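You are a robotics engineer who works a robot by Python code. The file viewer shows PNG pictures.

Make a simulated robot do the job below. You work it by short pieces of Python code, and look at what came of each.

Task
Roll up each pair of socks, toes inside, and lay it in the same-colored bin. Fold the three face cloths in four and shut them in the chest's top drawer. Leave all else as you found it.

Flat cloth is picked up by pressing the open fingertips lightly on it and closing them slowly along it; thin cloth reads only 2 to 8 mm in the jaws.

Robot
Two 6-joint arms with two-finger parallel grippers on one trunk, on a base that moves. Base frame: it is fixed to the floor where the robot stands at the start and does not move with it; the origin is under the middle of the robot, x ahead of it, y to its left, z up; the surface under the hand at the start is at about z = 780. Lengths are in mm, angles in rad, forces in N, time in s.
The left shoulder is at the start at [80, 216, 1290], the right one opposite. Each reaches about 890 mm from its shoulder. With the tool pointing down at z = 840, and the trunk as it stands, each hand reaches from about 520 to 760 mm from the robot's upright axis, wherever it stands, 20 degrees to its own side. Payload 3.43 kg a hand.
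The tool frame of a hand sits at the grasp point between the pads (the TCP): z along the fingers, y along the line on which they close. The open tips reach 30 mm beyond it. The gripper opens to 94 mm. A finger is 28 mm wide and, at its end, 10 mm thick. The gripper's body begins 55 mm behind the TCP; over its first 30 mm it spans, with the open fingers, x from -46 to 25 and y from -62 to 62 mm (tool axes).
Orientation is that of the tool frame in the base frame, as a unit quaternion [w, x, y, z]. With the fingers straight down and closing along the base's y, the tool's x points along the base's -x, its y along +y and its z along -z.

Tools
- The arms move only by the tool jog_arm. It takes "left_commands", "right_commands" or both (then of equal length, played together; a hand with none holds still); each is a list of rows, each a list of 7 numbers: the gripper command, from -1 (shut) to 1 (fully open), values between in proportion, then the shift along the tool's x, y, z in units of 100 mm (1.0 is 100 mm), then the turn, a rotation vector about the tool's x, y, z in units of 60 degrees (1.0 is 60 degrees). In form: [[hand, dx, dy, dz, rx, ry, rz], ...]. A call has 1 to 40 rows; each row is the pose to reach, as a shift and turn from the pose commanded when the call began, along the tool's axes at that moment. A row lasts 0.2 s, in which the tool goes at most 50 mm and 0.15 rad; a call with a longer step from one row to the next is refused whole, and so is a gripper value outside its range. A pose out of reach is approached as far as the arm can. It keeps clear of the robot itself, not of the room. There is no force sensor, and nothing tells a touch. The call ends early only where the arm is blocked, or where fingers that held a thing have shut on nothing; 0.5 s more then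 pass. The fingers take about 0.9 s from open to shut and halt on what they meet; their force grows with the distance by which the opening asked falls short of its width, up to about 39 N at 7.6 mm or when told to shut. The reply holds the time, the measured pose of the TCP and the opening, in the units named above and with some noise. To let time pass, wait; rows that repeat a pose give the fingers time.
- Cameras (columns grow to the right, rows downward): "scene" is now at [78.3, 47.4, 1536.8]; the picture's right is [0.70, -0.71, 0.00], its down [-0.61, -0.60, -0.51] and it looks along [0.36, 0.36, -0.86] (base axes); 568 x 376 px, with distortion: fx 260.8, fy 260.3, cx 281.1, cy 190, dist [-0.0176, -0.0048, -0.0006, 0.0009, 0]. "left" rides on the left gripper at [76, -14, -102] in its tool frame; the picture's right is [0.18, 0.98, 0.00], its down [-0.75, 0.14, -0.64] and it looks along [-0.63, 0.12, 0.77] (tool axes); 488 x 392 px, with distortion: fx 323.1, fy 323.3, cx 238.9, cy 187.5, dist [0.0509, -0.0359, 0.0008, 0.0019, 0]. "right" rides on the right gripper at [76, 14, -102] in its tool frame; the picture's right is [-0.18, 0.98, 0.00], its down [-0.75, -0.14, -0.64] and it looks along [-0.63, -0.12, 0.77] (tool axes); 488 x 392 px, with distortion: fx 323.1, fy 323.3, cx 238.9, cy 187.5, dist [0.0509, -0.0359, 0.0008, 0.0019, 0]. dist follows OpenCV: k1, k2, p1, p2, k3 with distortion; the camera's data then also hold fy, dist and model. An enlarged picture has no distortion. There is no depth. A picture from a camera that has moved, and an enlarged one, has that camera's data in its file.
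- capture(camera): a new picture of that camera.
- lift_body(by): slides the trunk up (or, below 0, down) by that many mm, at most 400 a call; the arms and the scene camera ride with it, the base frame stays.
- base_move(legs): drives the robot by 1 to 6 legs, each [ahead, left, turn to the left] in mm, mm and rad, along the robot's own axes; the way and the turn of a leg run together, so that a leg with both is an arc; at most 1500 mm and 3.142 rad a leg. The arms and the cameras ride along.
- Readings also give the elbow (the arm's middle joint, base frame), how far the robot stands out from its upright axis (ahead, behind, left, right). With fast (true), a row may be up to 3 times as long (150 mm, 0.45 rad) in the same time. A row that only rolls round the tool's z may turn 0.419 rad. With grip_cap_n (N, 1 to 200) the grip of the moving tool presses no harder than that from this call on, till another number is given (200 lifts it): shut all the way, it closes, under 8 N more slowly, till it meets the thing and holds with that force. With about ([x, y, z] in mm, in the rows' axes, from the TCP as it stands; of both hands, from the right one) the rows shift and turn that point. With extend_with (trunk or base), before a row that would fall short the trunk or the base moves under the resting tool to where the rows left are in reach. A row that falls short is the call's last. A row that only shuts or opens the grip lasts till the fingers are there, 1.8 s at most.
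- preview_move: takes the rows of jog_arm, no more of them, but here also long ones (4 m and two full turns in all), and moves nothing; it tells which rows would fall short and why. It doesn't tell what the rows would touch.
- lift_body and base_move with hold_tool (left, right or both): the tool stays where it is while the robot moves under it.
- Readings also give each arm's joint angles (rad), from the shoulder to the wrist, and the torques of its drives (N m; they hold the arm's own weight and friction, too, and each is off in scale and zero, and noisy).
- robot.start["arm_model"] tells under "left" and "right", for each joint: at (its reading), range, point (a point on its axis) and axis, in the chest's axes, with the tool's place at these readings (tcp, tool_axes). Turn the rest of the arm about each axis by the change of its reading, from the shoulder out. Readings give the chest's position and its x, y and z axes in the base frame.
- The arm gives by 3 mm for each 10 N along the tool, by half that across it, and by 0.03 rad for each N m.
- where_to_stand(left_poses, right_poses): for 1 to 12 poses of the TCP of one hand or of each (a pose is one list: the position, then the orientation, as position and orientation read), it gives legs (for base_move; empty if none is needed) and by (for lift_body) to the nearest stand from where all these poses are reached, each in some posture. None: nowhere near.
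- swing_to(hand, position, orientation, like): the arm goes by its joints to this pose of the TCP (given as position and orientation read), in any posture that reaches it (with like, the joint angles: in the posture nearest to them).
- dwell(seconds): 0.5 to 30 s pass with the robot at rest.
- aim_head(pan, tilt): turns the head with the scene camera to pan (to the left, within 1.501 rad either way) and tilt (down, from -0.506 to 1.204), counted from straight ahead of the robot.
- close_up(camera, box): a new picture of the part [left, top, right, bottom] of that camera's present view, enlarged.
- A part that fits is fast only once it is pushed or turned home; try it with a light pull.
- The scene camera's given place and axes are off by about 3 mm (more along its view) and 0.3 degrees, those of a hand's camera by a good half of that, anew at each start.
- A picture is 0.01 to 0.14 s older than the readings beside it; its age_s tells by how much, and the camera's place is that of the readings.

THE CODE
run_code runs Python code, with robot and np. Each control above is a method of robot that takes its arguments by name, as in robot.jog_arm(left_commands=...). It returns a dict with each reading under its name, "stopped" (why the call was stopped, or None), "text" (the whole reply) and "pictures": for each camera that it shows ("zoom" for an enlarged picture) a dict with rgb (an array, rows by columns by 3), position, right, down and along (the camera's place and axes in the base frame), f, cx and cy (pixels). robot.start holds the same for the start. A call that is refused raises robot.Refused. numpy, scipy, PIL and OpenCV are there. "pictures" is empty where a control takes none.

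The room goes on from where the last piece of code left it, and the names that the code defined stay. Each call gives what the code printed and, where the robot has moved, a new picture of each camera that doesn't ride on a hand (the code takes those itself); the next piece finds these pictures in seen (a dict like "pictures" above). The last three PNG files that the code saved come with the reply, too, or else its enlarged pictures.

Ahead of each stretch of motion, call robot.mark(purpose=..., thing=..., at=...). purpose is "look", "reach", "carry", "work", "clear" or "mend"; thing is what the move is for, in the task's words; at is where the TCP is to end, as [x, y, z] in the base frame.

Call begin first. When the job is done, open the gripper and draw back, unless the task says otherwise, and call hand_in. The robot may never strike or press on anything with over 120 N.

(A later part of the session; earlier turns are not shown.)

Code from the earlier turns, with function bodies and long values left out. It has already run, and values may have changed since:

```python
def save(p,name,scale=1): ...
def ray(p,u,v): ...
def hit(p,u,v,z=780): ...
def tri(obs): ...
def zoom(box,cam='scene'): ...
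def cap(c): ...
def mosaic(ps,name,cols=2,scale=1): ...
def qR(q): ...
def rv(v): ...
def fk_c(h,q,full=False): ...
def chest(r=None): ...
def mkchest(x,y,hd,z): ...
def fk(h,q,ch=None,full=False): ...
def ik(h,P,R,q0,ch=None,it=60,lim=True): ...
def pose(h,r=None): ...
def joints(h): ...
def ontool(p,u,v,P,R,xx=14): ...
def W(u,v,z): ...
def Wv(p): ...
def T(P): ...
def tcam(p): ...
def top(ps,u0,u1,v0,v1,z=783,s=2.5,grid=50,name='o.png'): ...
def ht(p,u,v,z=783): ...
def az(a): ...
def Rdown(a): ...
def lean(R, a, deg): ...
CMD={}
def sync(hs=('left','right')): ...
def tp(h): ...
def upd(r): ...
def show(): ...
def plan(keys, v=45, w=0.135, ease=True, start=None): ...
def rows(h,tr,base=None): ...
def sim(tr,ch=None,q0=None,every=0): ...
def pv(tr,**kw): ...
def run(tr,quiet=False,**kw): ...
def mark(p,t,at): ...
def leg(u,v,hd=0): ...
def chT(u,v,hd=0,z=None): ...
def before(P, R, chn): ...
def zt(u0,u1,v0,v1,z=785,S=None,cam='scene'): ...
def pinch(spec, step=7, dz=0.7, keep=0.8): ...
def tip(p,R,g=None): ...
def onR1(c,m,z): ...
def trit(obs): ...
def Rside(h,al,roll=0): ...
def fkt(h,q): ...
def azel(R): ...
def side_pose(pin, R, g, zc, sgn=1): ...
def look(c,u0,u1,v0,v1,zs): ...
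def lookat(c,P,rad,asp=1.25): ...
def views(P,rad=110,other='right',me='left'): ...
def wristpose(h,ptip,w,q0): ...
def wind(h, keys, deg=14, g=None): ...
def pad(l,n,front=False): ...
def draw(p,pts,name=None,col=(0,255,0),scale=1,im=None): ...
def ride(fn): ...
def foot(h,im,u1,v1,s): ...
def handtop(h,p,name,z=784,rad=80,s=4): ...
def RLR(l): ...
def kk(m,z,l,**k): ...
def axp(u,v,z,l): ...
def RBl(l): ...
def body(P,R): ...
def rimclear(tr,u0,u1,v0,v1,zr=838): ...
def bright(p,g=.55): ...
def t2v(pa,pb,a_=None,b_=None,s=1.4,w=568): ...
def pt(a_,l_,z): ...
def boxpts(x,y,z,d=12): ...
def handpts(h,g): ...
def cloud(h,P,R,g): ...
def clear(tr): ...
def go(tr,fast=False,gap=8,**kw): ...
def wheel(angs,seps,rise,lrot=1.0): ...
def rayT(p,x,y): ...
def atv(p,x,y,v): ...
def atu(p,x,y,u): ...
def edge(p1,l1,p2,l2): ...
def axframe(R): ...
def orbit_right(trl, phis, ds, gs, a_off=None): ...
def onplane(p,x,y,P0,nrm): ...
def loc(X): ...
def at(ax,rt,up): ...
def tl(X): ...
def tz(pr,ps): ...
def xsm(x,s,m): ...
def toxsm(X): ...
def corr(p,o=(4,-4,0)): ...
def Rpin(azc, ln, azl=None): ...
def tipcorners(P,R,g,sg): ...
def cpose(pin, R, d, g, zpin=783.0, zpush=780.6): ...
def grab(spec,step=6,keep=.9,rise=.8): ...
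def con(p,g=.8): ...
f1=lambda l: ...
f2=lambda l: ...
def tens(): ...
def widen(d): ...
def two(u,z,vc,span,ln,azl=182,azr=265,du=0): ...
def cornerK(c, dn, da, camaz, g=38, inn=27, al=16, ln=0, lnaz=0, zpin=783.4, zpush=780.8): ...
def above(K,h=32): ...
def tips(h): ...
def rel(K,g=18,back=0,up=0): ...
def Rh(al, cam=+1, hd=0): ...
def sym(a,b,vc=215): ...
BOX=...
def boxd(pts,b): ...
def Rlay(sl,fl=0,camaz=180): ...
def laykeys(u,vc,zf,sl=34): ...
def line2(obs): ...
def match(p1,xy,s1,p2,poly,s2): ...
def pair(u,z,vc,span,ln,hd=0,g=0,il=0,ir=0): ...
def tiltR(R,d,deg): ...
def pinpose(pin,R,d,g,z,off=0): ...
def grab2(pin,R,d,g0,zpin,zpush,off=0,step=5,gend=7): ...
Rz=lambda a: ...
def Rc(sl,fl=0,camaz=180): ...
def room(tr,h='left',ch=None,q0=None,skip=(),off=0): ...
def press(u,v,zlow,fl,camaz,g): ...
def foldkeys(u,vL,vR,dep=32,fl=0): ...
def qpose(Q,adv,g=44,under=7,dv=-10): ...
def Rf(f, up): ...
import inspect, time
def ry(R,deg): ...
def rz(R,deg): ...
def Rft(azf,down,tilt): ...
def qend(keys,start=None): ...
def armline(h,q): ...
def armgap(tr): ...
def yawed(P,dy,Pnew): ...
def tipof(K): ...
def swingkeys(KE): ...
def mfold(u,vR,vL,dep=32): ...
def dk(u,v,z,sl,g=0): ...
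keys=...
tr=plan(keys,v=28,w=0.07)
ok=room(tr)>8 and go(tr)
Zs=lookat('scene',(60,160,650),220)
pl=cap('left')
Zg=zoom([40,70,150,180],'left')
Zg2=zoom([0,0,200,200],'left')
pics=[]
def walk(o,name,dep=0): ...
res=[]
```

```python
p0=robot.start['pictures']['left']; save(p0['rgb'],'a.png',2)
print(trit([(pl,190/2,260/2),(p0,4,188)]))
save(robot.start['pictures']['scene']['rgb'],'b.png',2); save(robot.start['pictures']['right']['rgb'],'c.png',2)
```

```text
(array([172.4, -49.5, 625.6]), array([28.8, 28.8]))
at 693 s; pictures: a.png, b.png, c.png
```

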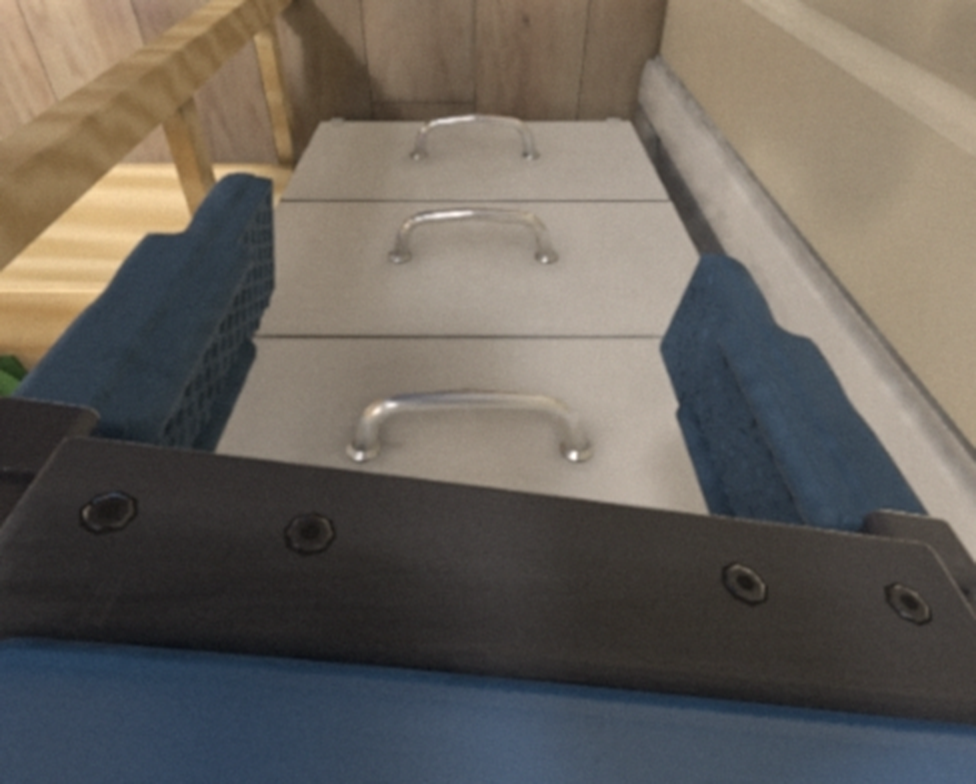

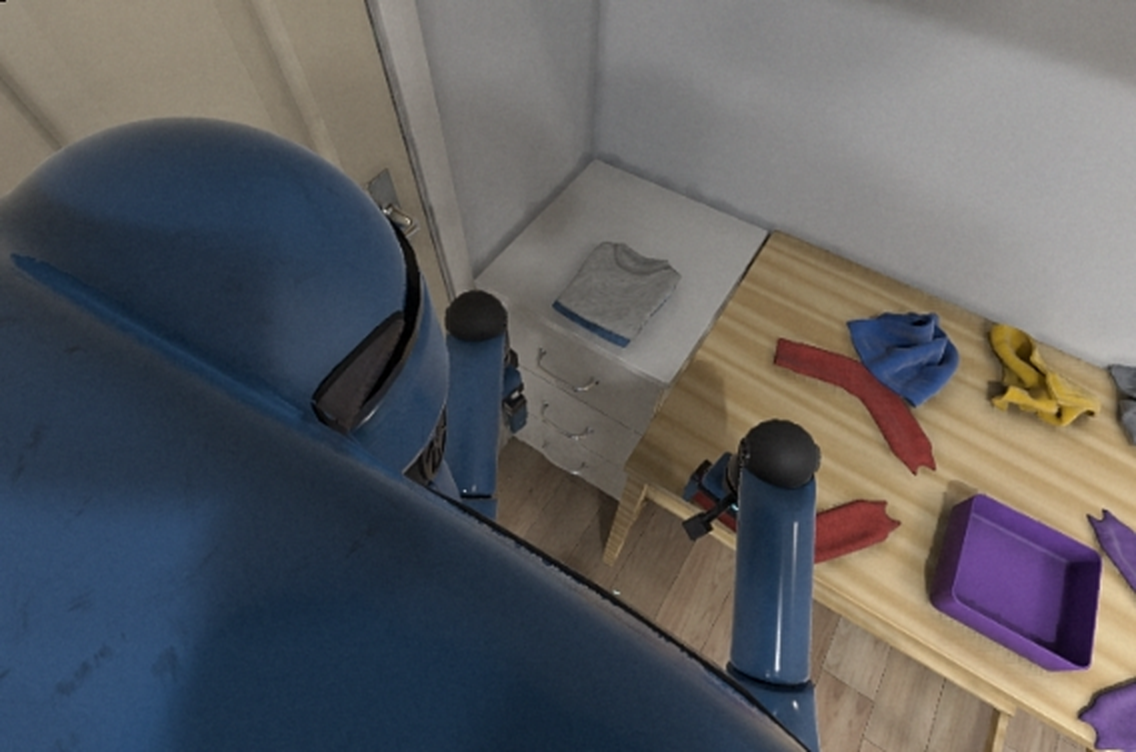

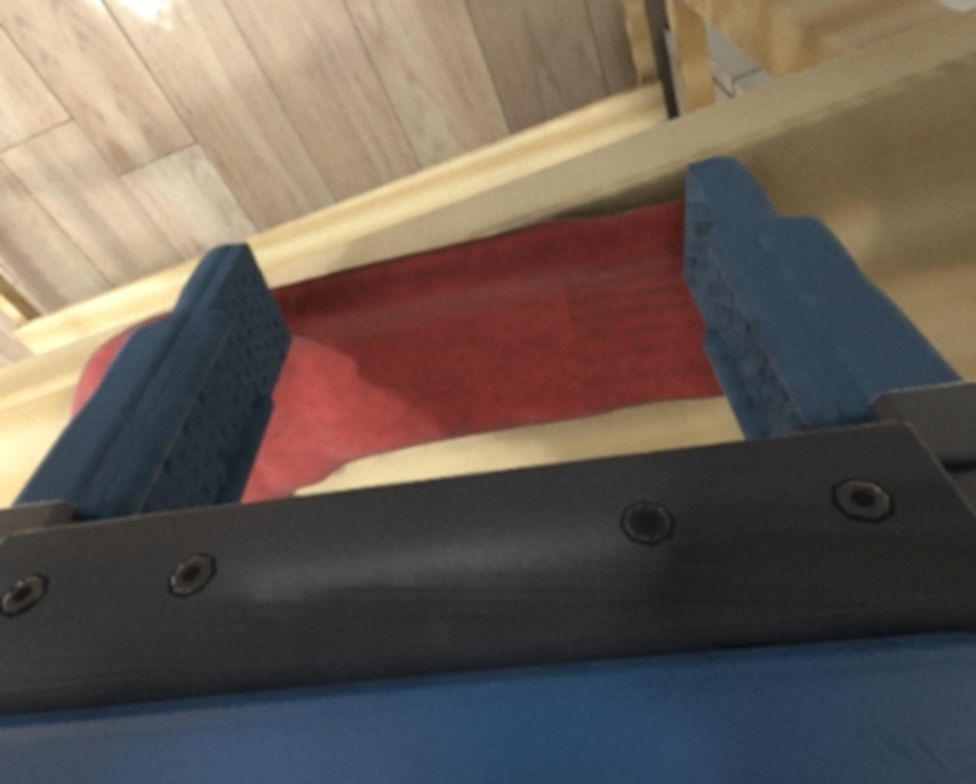

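```python
mark('carry','yellow face cloth',CMD['left'][0]+[0,0,-145])
ride(lambda: robot.lift_body(by=-145)); show()
pl=cap('left'); save(con(pl),'b.png',2)
Zs=lookat('scene',(60,160,620),200); save(con(Zs),'a.png',2)
Zg=zoom([0,60,200,230],'left'); save(bright(Zg),'c.png',2)
```

```text
t 695.0 stopped None chest [-329.5 -300.9 1254.9] hd 0.8
  left [ 43.1 118.8 736.9] err [1.1 1.8 1.8] [ 0.  -0.  -0.2] open 8.2 q [  34.    1.    0.  104.    2. -107.  -35.] tau [-0.18, 8.45, -0.04, 7.28, -0.04, 0.11, 0.11]
  right [ 134.7 -698.8  928.1] err [-0.2  1.2  1.9] [-0.2 -0.  -0. ] open 59.3 q [  34.    8.    0.  128.   17. -110. -114.] tau [0.06, 7.79, -0.45, 8.03, 0.19, 0.49, -0.02]
at 695 s; pictures: scene, b.png, a.png, c.png
```

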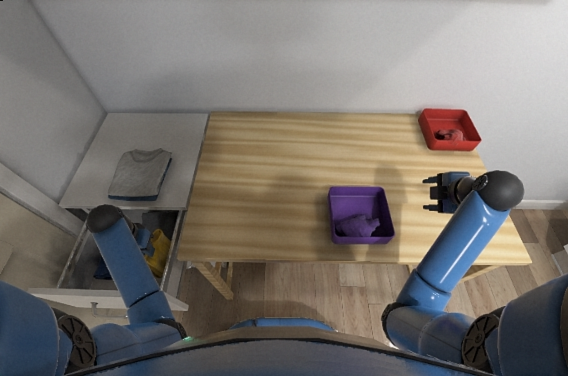

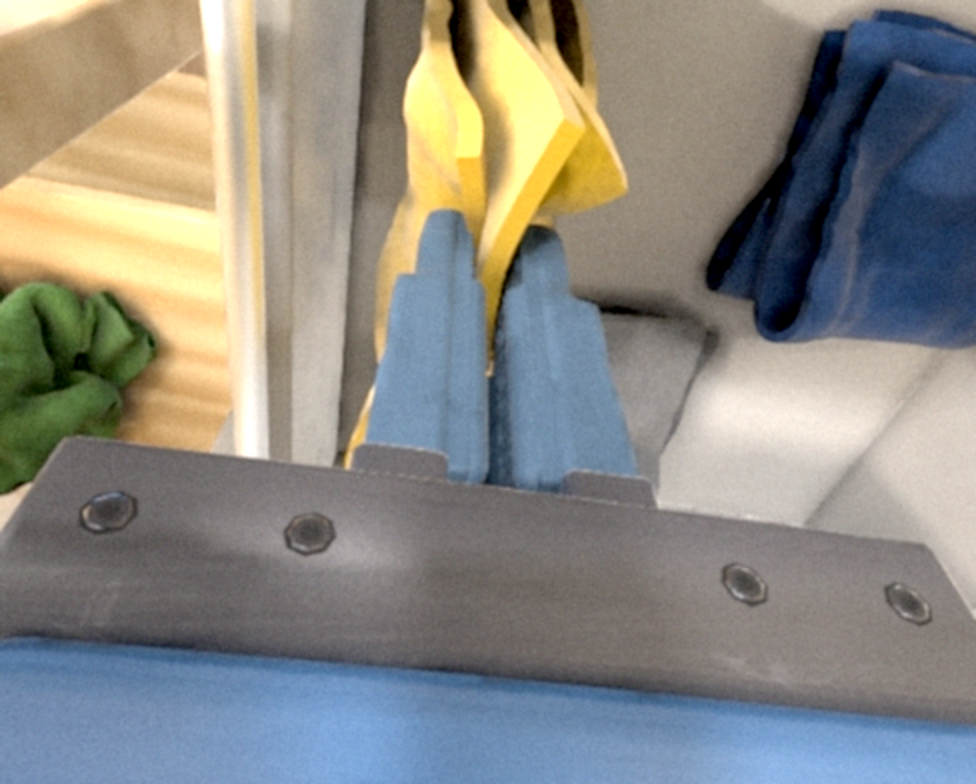

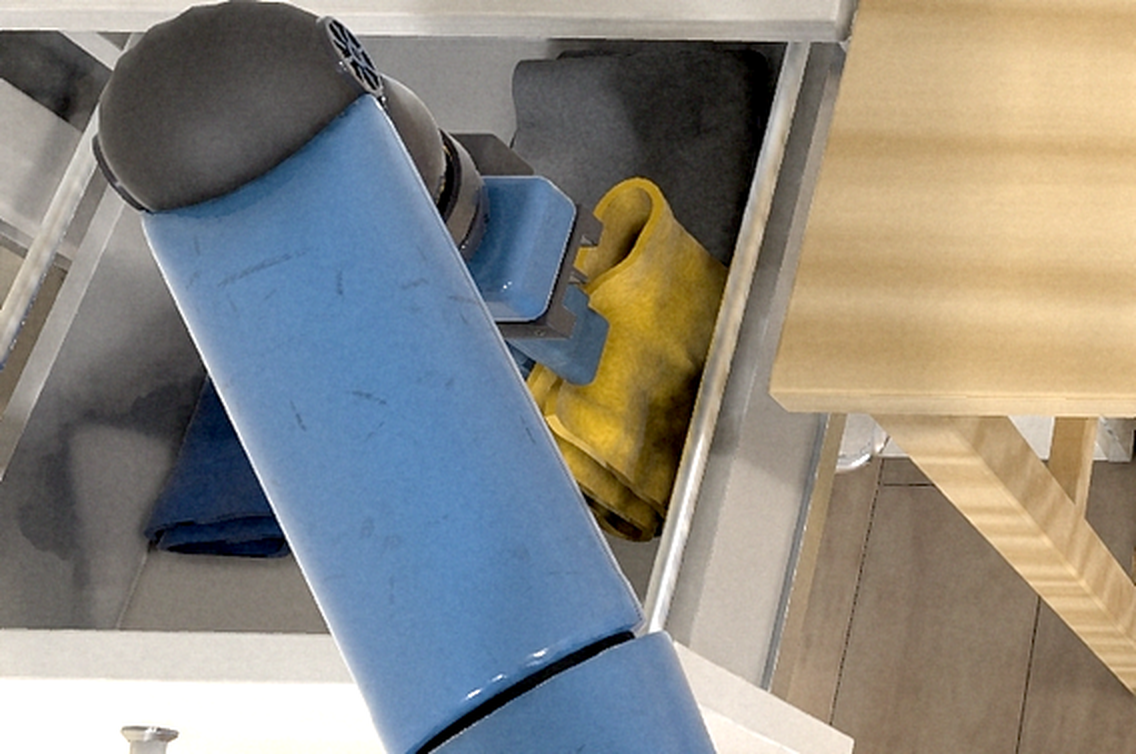

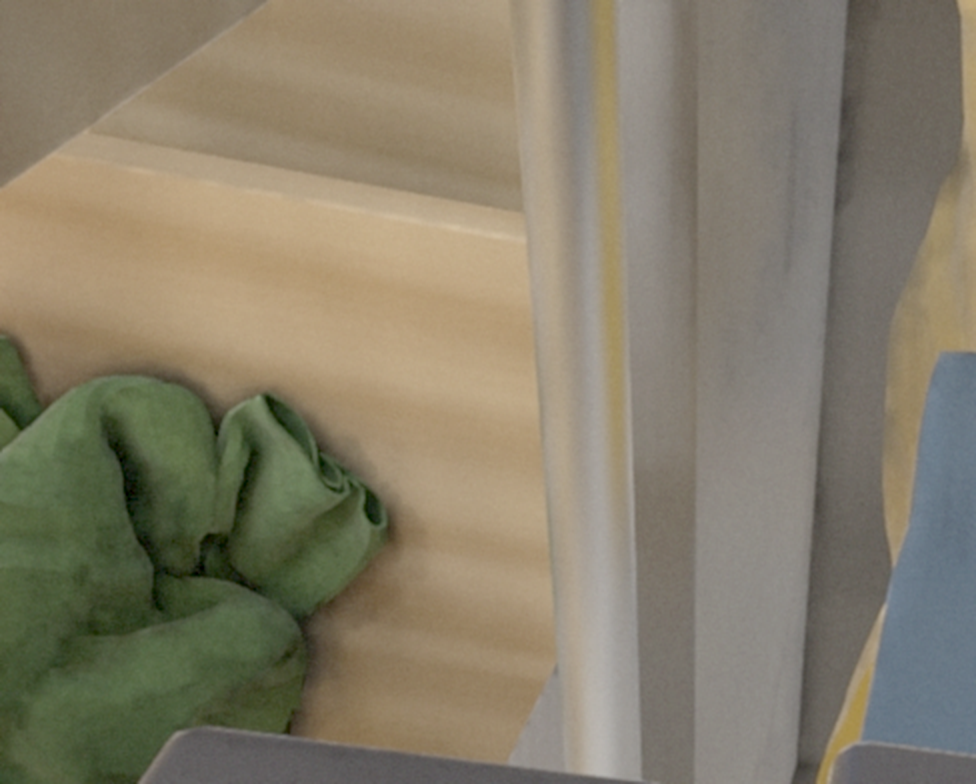

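```python
for xy in [(708,285),(825,35),(712,330),(620,318)]: print(np.round(ht(pl,xy[0]/2,xy[1]/2,566)) if False else np.round(T(hit(pl,xy[0]/2,xy[1]/2,568))))
layk=[dk(42,115,678,-10),dk(42,127,653,-16),dk(42,153,624,-21),dk(42,174,598,-24),dk(42,183,583,-25)]
tr=plan(layk,v=14,w=0.06)
mark('carry','yellow face cloth',tr['left'][-1][0])
print(room(tr)>8 and go(tr))
pl=cap('left'); save(con(pl),'b.png',2)
Zs=lookat('scene',(60,160,590),130); save(con(Zs),'a.png',2)
top([pl],-30,200,50,300,z=575,s=3.5,grid=25,name='c.png')
```

```text
[111. 237. 568.]
[  2. 235. 568.]
[135. 250. 568.]
[138. 203. 568.]
hand {'panel': (26, 6), 'railR': (38, 2), 'floor': (14, 12)}
forearm {'panel': (49, 12)}
left 13 rows; worst 0.0 min [  35.    2.    0.   45.    3. -106.  -54.] max [ 50.  24.   0. 102.  15. -89. -35.] end [ 50.  24.   0.  45.  15. -89. -54.] elbow zmin 894
hand gap min 715 at row 0 lowest {'left': 576}
every row is in reach
t 698.7 stopped None chest [-329.4 -301.  1254.9] hd 0.8
  left [ 41.  195.5 608.7] err [1.  1.8 0.4] [ 0.5  0.1 -0.4] open 8.2 q [ 50.  25.   0.  45.  15. -89. -54.] tau [0.08, 14.28, 0.03, 5.72, 0.29, -0.27, 0.05]
  right [ 134.8 -699.   927.5] err [-0.1  1.1  1.3] [-0.2 -0.  -0. ] open 59.3 q [  34.    8.    0.  128.   17. -110. -114.] tau [0.17, 8.2, -0.22, 8.39, 0.26, 0.42, 0.04]
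True
at 699 s; pictures: scene, b.png, a.png, c.png
```

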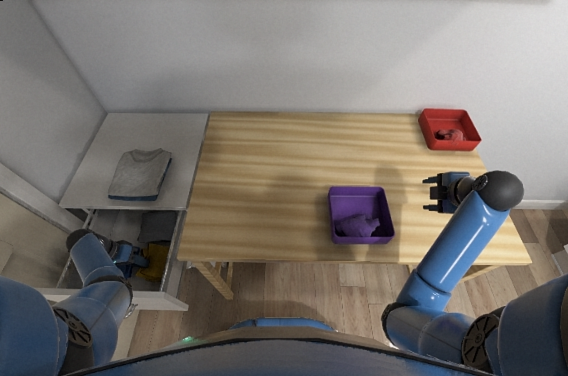

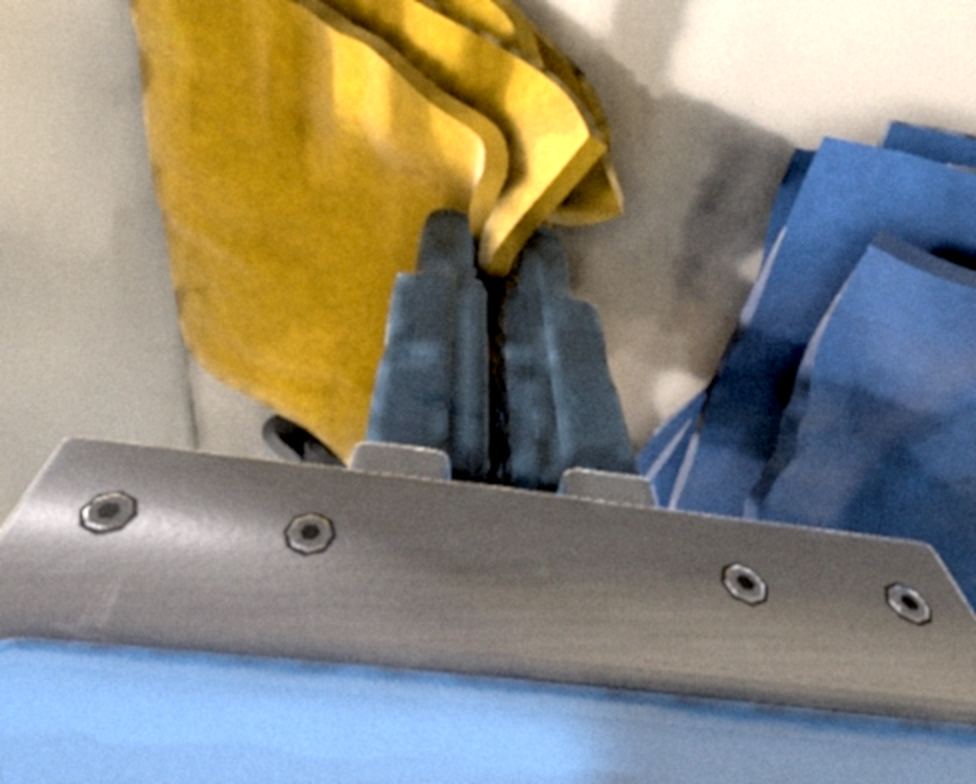

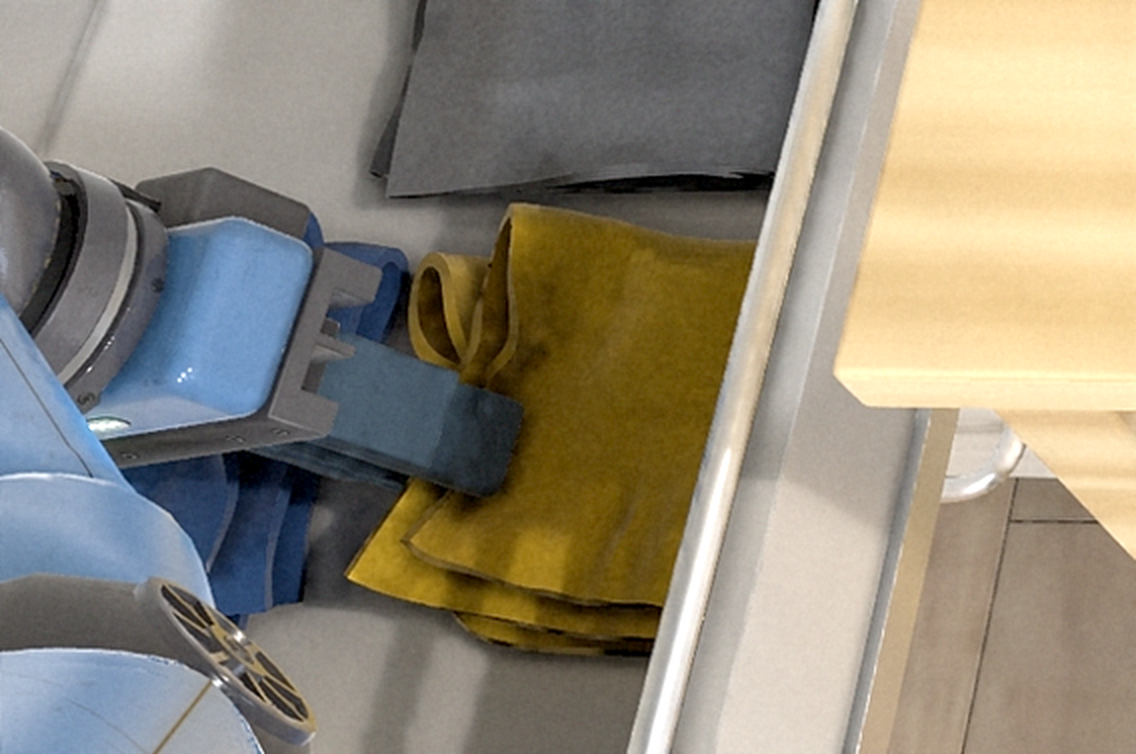

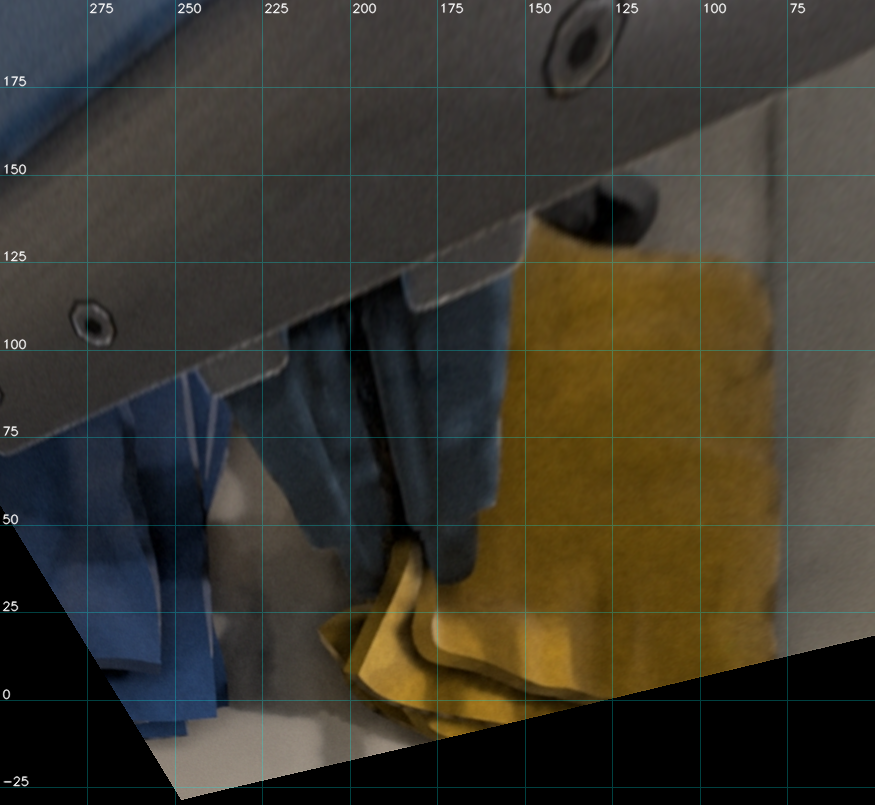

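```python
Rr=CMD['left'][1]; t0=np.array(tips('left'))
k1=tip(t0+[0,3,3],Rr,24); k2=tip(t0+[0,7,8],Rr,42); k3=tip(t0+[0,20,22],Rr,44); k4=tip(t0+[0,32,60],Rc(-20,0,180),44)
tr={'left':[k1,k2,k2,k2]+plan([{'left':k3},{'left':k4}],v=12,w=0.06,start={'left':k2})['left']}
mark('clear','yellow face cloth',tr['left'][-1][0])
print(room(tr)>6 and go(tr))
time.sleep(0.5)
pl=cap('left'); save(con(pl),'b.png',2)
Zs=lookat('scene',(60,160,590),130); save(con(Zs),'a.png',2)
top([pl],-30,200,50,300,z=575,s=3.5,grid=25,name='c.png')
```

```text
hand {'panel': (26, 0), 'floor': (12, 0)}
forearm {}
left 10 rows; worst 0.0 min [  51.   21.    0.   45.   12. -100.  -55.] max [ 52.  26.   0.  63.  15. -90. -52.] end [  51.   21.    0.   63.   12. -100.  -52.] elbow zmin 931
hand gap min 851 at row 0 lowest {'left': 575}
every row is in reach
t 701.0 stopped None chest [-329.3 -300.9 1254.9] hd 0.8
  left [ 41.3 225.5 669.7] err [1.3 2.2 0.4] [ 0.   0.1 -0.4] open 44.9 q [  51.   22.    0.   62.   12. -100.  -52.] tau [-0.08, 14.77, 0.06, 6.71, 0.26, -0.37, 0.05]
  right [ 134.8 -699.   927.5] err [-0.1  1.1  1.3] [-0.2 -0.  -0. ] open 59.3 q [  34.    8.    0.  128.   17. -110. -114.] tau [0.21, 8.11, 0.02, 8.28, 0.29, 0.41, 0.03]
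True
at 701 s; pictures: scene, b.png, a.png, c.png
```

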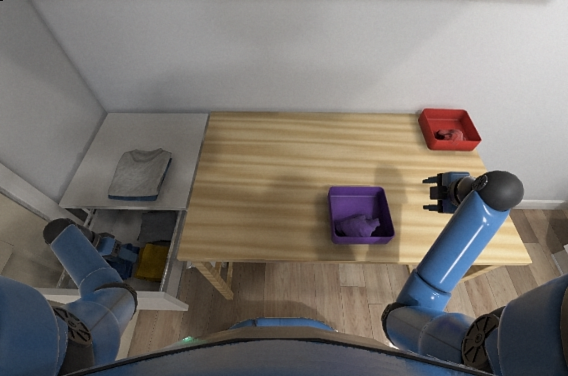

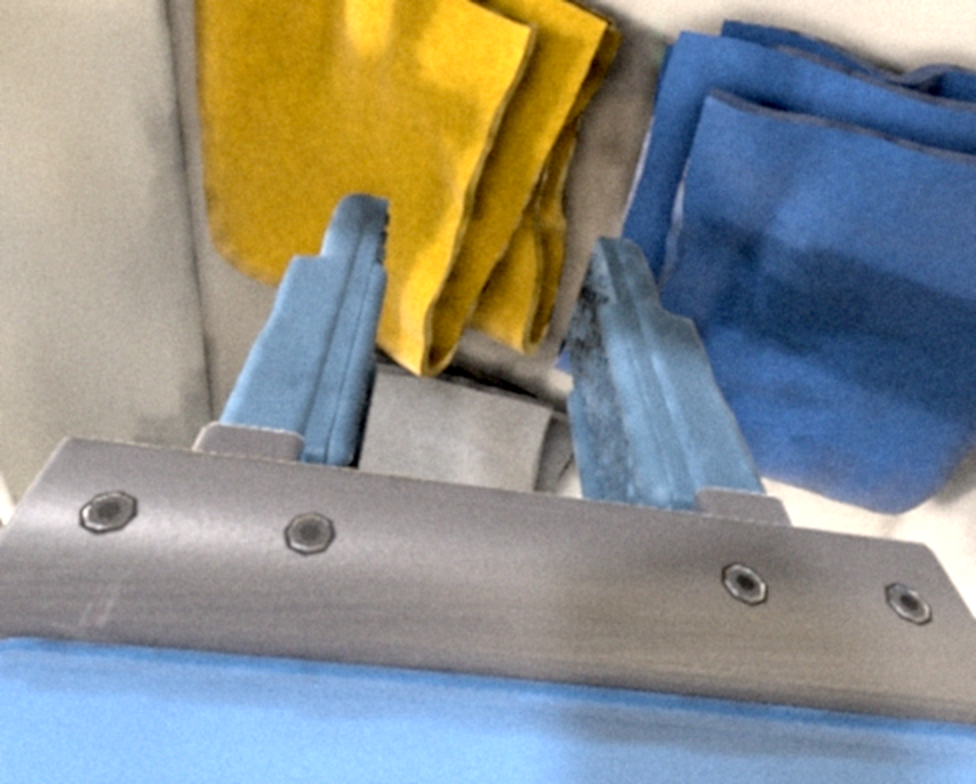

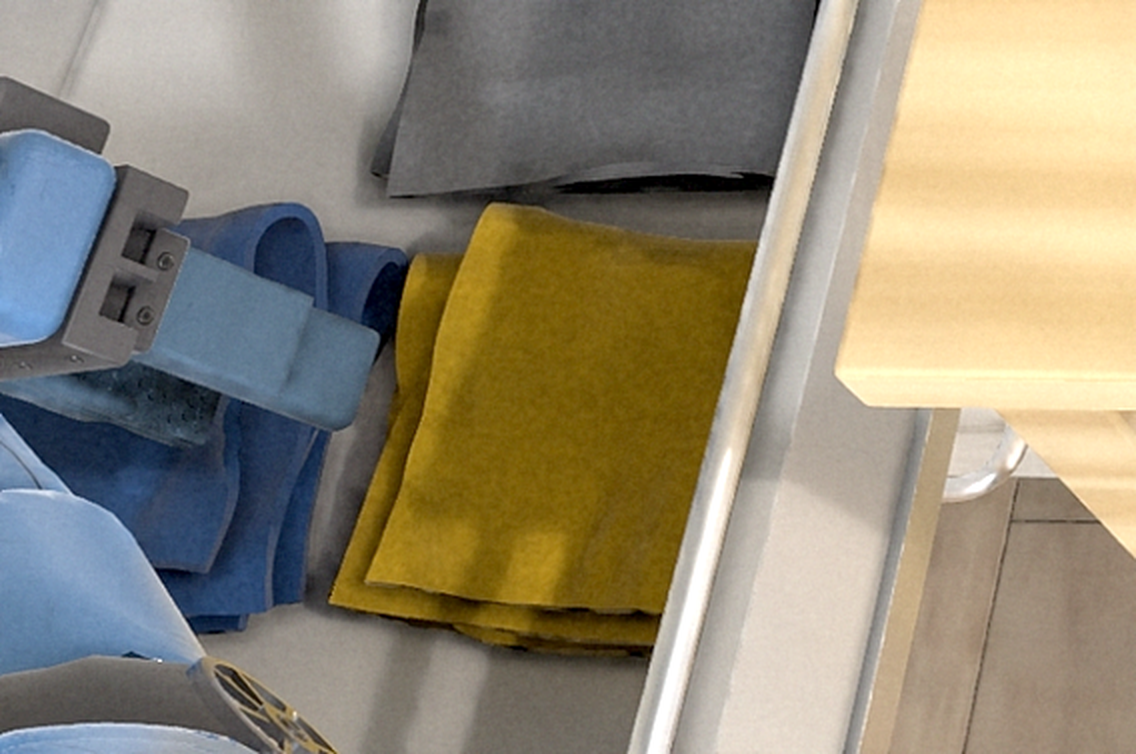

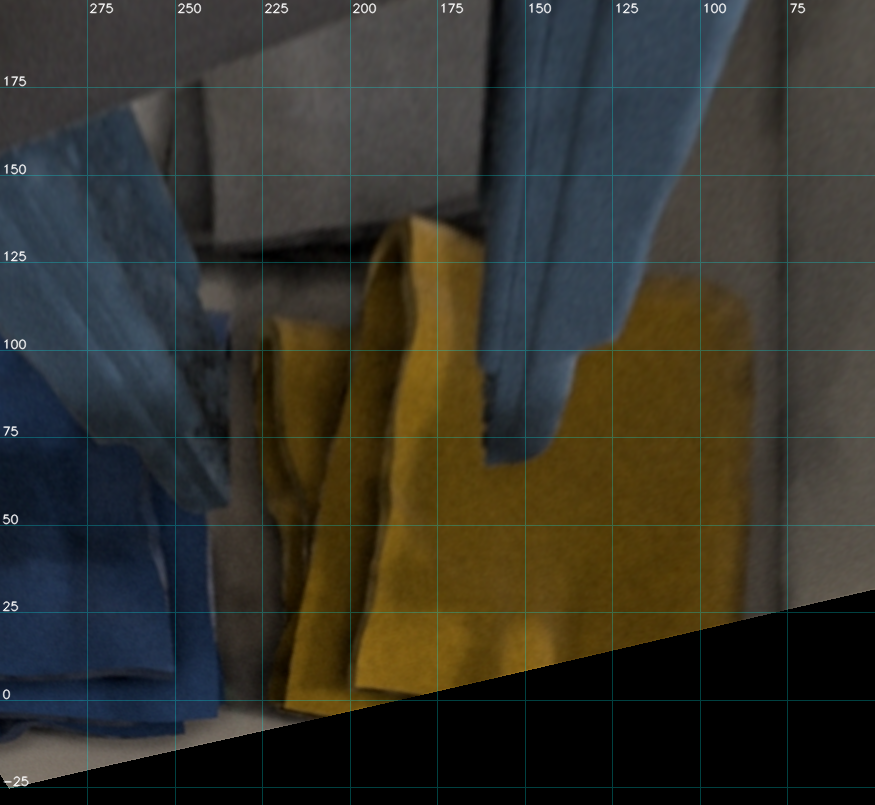

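```python
Za=lookat('left',(15,212,570),35); save(bright(Za),'a.png',2)
Zb=lookat('left',(90,210,578),45); save(bright(Zb),'b.png',2)
Zc=lookat('scene',(0,185,570),55); save(bright(Zc),'c.png',2)
cZ=corr(Zs)
for n,a,b in [('top corner',(530,27),(368,582)),('3rd corner',(608,22),(331,602)),('upper fold',(425,374),(495,205)),('lower fold',(530,350),(412,256))]:
    print(n,trit([(pl,a[0]/2,a[1]/2),(cZ,b[0]/2,b[1]/2)]))
```

```text
top corner (array([  1.1, 201.5, 586.8]), array([0.3, 0.3]))
3rd corner (array([ -1.9, 218.8, 572.3]), array([0.2, 0.2]))
upper fold (array([115.5, 192.3, 598.3]), array([0.7, 0.7]))
lower fold (array([105. , 224.5, 577.9]), array([0.1, 0.1]))
at 701 s; pictures: a.png, b.png, c.png
```

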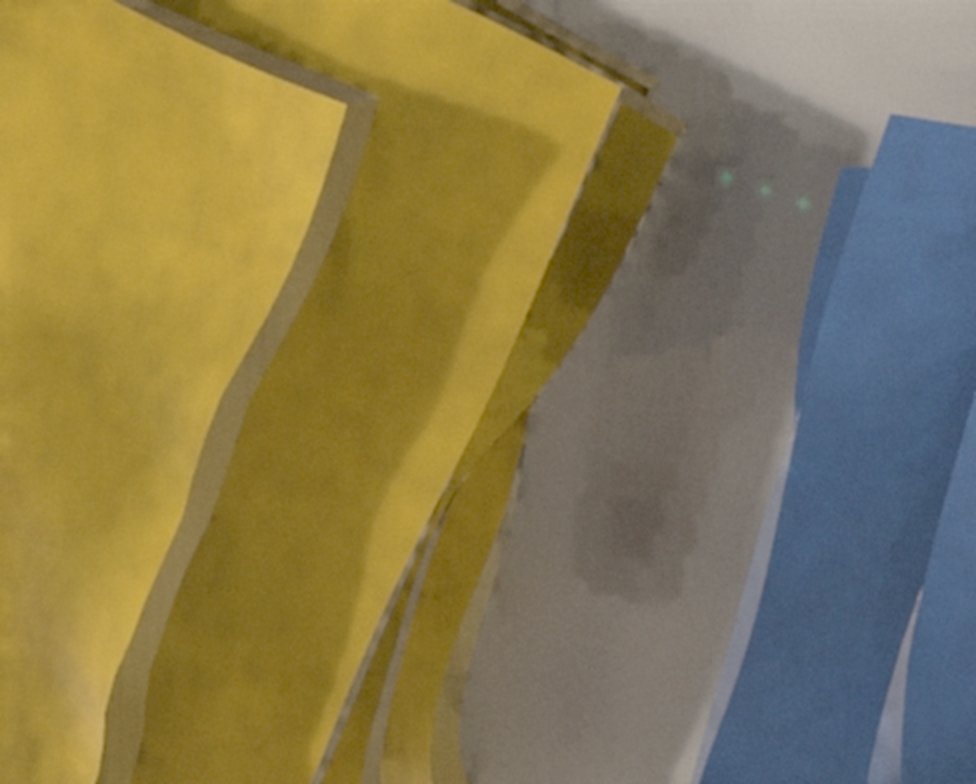

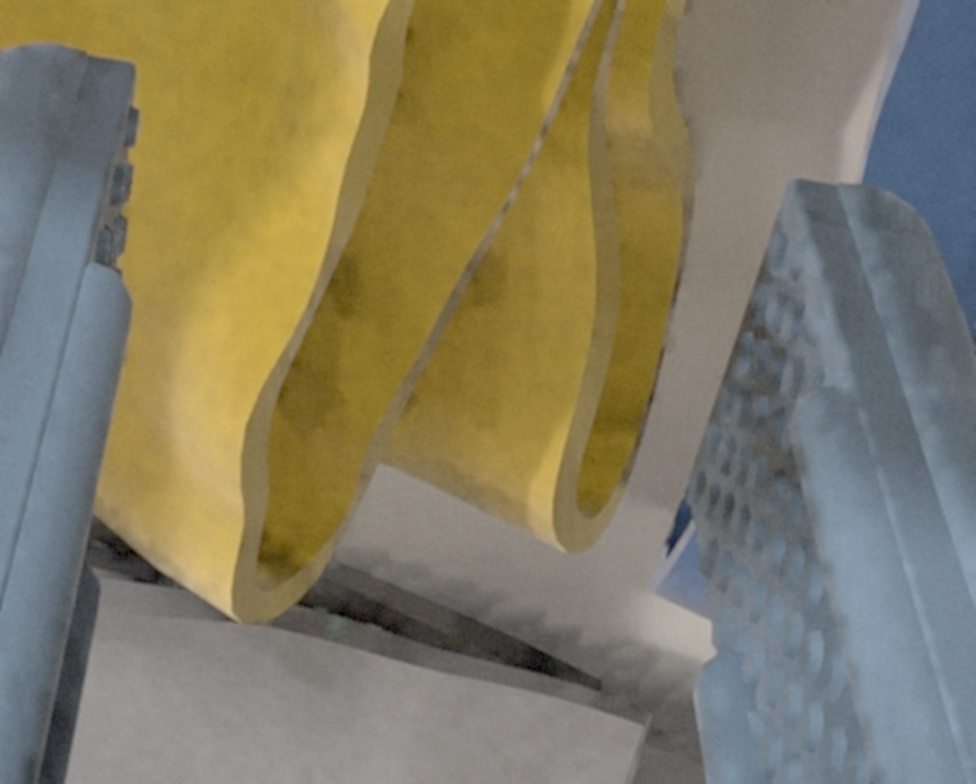

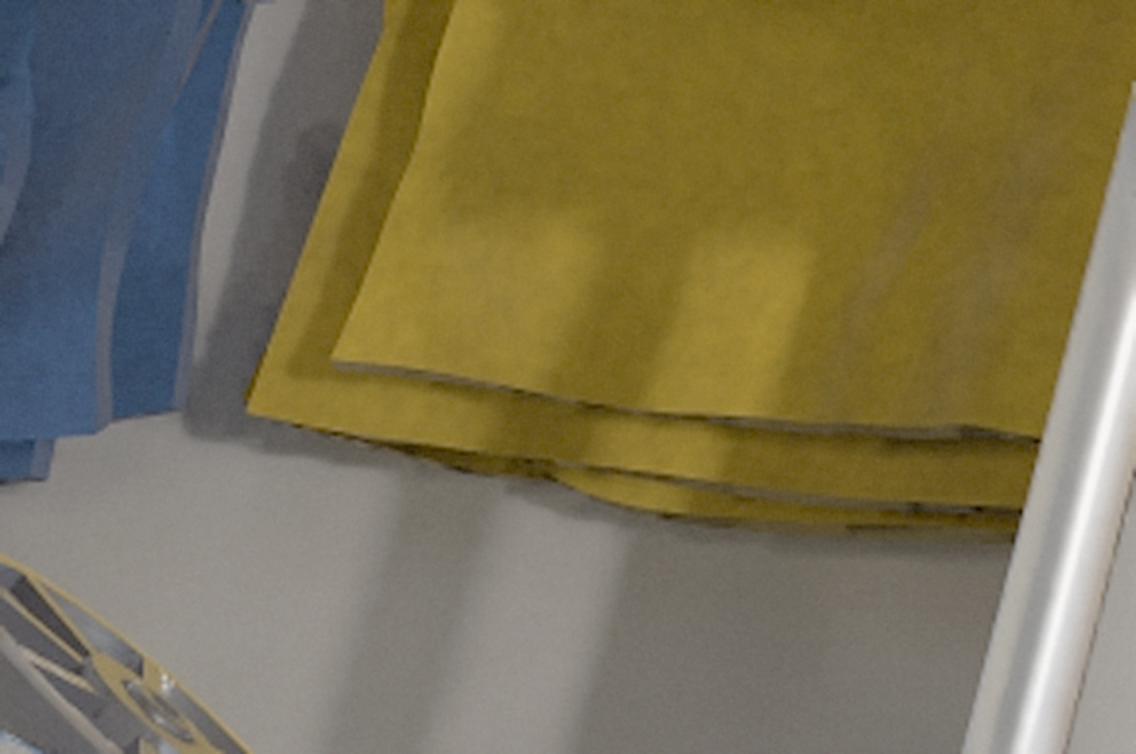

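```python
print({k:v for k,v in BOX.items()})
ch=chT(-329.3,-300.9,0.8,1395)
Kst=(CMD['left'][0]+[0,0,140],CMD['left'][1],44)
def pk(u,z,fl,sl=0,g=44): return {'left':tip((u,214,z),Rc(sl,fl,180),g)}
keysA=[pk(-30,792,2,-12),pk(-105,788,3,-6),pk(-130,760,4,-3),pk(-128,724,5,0)]
trA=plan(keysA,v=30,w=0.08,start={'left':Kst}); sim(trA,ch=ch); print(room(trA,'left',ch=ch))
keysB=[pk(-100,724,5),pk(160,724,16)]
trB=plan(keysB,v=20,w=0.08,start={'left':trA['left'][-1]}); sim(trB,ch=ch); print(room(trB,'left',ch=ch))
```

```text
{'panel': (-98, -81, 19, 411, 535, 755), 'railR': (-81, 178, 48, 62, 555, 702), 'railL': (-81, 178, 368, 382, 555, 702), 'floor': (-81, 400, 60, 370, 540, 562.5), 'chest': (178, 620, 8, 435, 755, 773), 'table': (0, 613, -1010, 0, 750, 780), 'shirts': (195, 400, 90, 310, 770, 805), 'purple': (52, 220, -609, -441, 780, 837), 'handle': (-143, -98, 145, 285, 632, 650)}
left 9 rows; worst 0.0 min [  52.   -5.    0.   68.    5. -102.  -71.] max [ 70.  18.   0.  96.  11. -82. -52.] end [ 70.  -5.   0.  89.   5. -82. -71.] elbow zmin 1031
hand {'panel': (16, 8)}
forearm {}
16
left 16 rows; worst 0.0 min [ 40.  -5.   0.  54.   5. -82. -70.] max [ 68.  20.   0.  88.  12. -63. -45.] end [ 40.  20.   0.  54.  12. -63. -45.] elbow zmin 1031
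hand {'panel': (-8, 2), 'chest': (10, 15), 'shirts': (20, 15)}
forearm {}
-8
at 701 s; pictures: none, as the robot has not moved
```

```python
mark('clear','yellow face cloth',CMD['left'][0]+[0,0,140])
ride(lambda: robot.lift_body(by=140)); show()
pl1=cap('left'); save(con(pl1),'b.png',2)
trA=plan(keysA,v=30,w=0.08)
mark('reach','top drawer',trA['left'][-1][0])
print(room(trA)>8 and go(trA))
Zs=lookat('scene',(90,215,600),200); save(con(Zs),'a.png',2)
pl=cap('left'); save(con(pl),'c.png',2)
```

```text
t 703.3 stopped None chest [-329.  -300.7 1394.9] hd 0.8
  left [ 41.6 225.6 809.6] err [1.5 2.3 0.4] [ 0.   0.1 -0.4] open 44.9 q [  51.   22.    0.   62.   12. -100.  -52.] tau [-0.11, 13.98, 0.01, 7.14, 0.2, -0.37, 0.13]
  right [ 134.6 -698.4 1067.1] err [-0.5  1.5  1. ] [-0.2 -0.   0. ] open 59.3 q [  34.    8.    0.  128.   17. -110. -114.] tau [0.14, 8.41, 0.05, 8.62, 0.31, 0.35, 0.09]
hand {'panel': (16, 8)}
forearm {}
left 9 rows; worst 0.0 min [  52.   -5.    0.   68.    5. -102.  -71.] max [ 70.  18.   0.  96.  11. -82. -52.] end [ 70.  -5.   0.  89.   5. -82. -71.] elbow zmin 1031
hand gap min 840 at row 3 lowest {'left': 723}
every row is in reach
t 705.6 stopped None chest [-329.5 -301.  1394.9] hd 0.8
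  left [-130.   216.8  754.6] err [0.6 2.8 0.7] [ 0.2  0.1 -0.2] open 44.9 q [ 70.  -5.   0.  89.   5. -82. -72.] tau [-0.51, 6.78, 0.07, 7.45, -0.01, 0.01, 0.11]
  right [ 134.5 -698.7 1067.4] err [-0.7  1.2  1.3] [-0.2 -0.1 -0. ] open 59.3 q [  34.    8.    0.  128.   17. -110. -114.] tau [0.08, 8.26, -0.27, 8.45, 0.22, 0.43, 0.04]
True
at 706 s; pictures: scene, b.png, a.png, c.png
```

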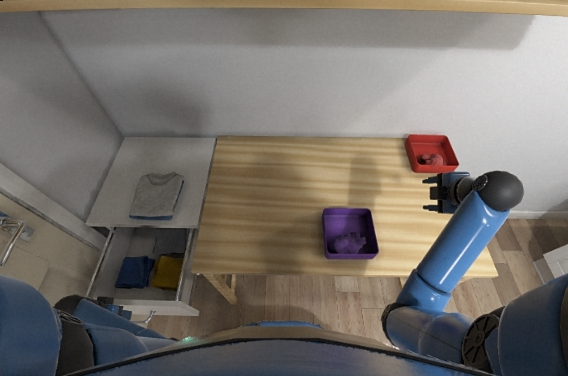

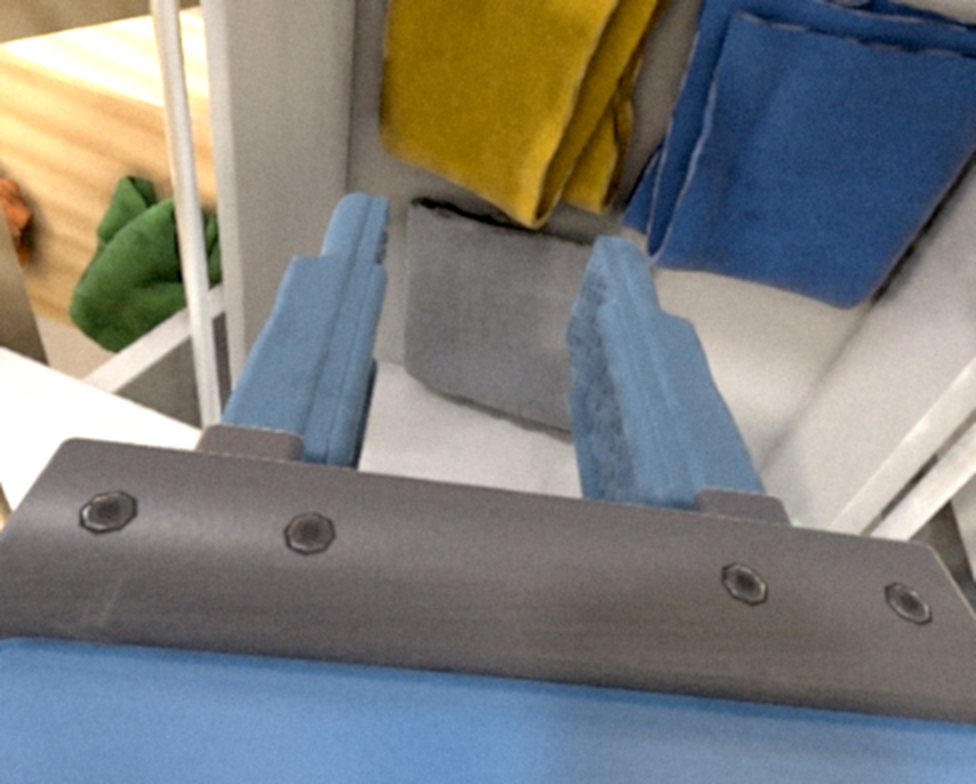

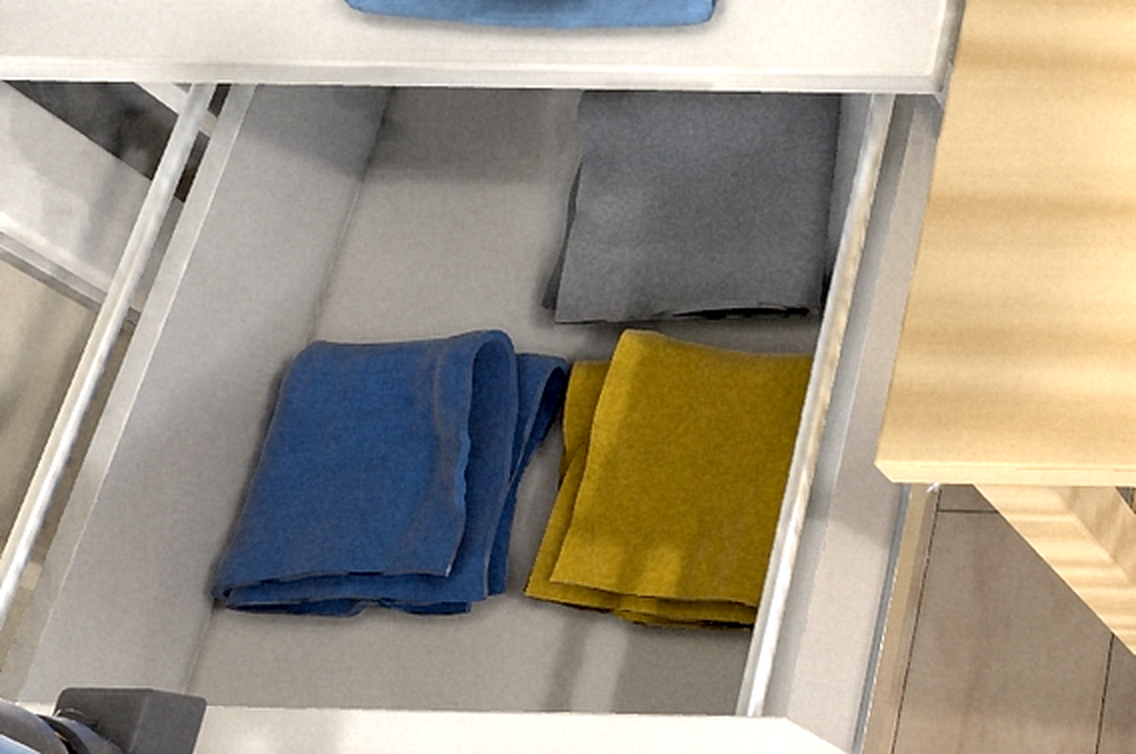

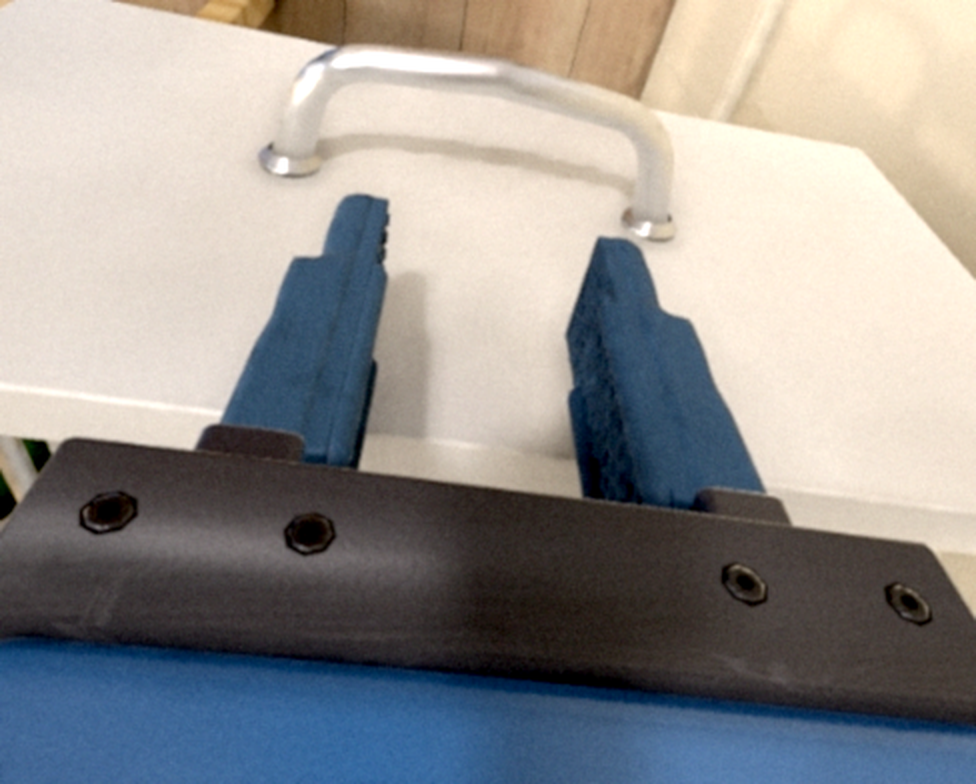

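```python
for xy in [(290,160),(649,222)]: print('open',np.round(T(hit(pl,xy[0]/2,xy[1]/2,638)),1))
for xy in [(361,452),(576,452)]: print('start',np.round(T(hit(p0,xy[0]/2,xy[1]/2,638)),1))
keysB=[pk(-113,724,6),pk(-95,724,7),pk(140,724,20),pk(160,724,21)]
t1=plan(keysB[:2],v=9,w=0.08); t2=plan(keysB[2:3],v=20,w=0.08,start={'left':t1['left'][-1]},ease=True); t3=plan(keysB[3:],v=7,w=0.08,start={'left':t2['left'][-1]})
us=[-121,-114,-107,-98,-86,-70,-52,-33,-14,5,24,43,62,81,99,116,130,141,149,155,159,161]
trB={'left':[pk(u,724,5+16*(u+128)/289)['left'] for u in us]}
print(room(trB,skip=('panel',)))
mark('work','top drawer',trB['left'][-1][0])
print(go(trB))
pl=cap('left'); save(con(pl),'c.png',2)
for f_ in [lookat('scene',(180,60,740),90)]: save(con(f_),'a.png',2)
```

```text
open [-98.2 154.2 638. ]
open [-98.2 285.1 638. ]
start [189.2 150.8 638. ]
start [189.9 282.9 638. ]
hand {'panel': (-8, 5), 'chest': (11, 21), 'shirts': (26, 21)}
forearm {}
11
left 22 rows; worst 0.0 min [ 41.  -5.   0.  57.   5. -82. -70.] max [ 69.  18.   0.  88.  16. -60. -48.] end [ 41.  18.   0.  57.  16. -60. -48.] elbow zmin 1031
hand gap min 821 at row 19 lowest {'left': 719}
every row is in reach
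t 710.5 stopped None chest [-329.4 -301.  1394.9] hd 0.8
  left [151.3 215.7 752.7] err [1.1 1.7 0.7] [ 0.1  0.2 -0.4] open 44.9 q [ 41.  18.   0.  56.  16. -60. -49.] tau [0.15, 13.98, -0.06, 6.86, 0.3, 0.36, 0.03]
  right [ 134.4 -698.8 1067.5] err [-0.7  1.1  1.4] [-0.2 -0.1 -0. ] open 59.3 q [  34.    8.    0.  128.   17. -110. -114.] tau [-0.14, 7.92, -0.19, 8.47, 0.27, 0.43, 0.03]
True
at 710 s; pictures: scene, c.png, a.png
```

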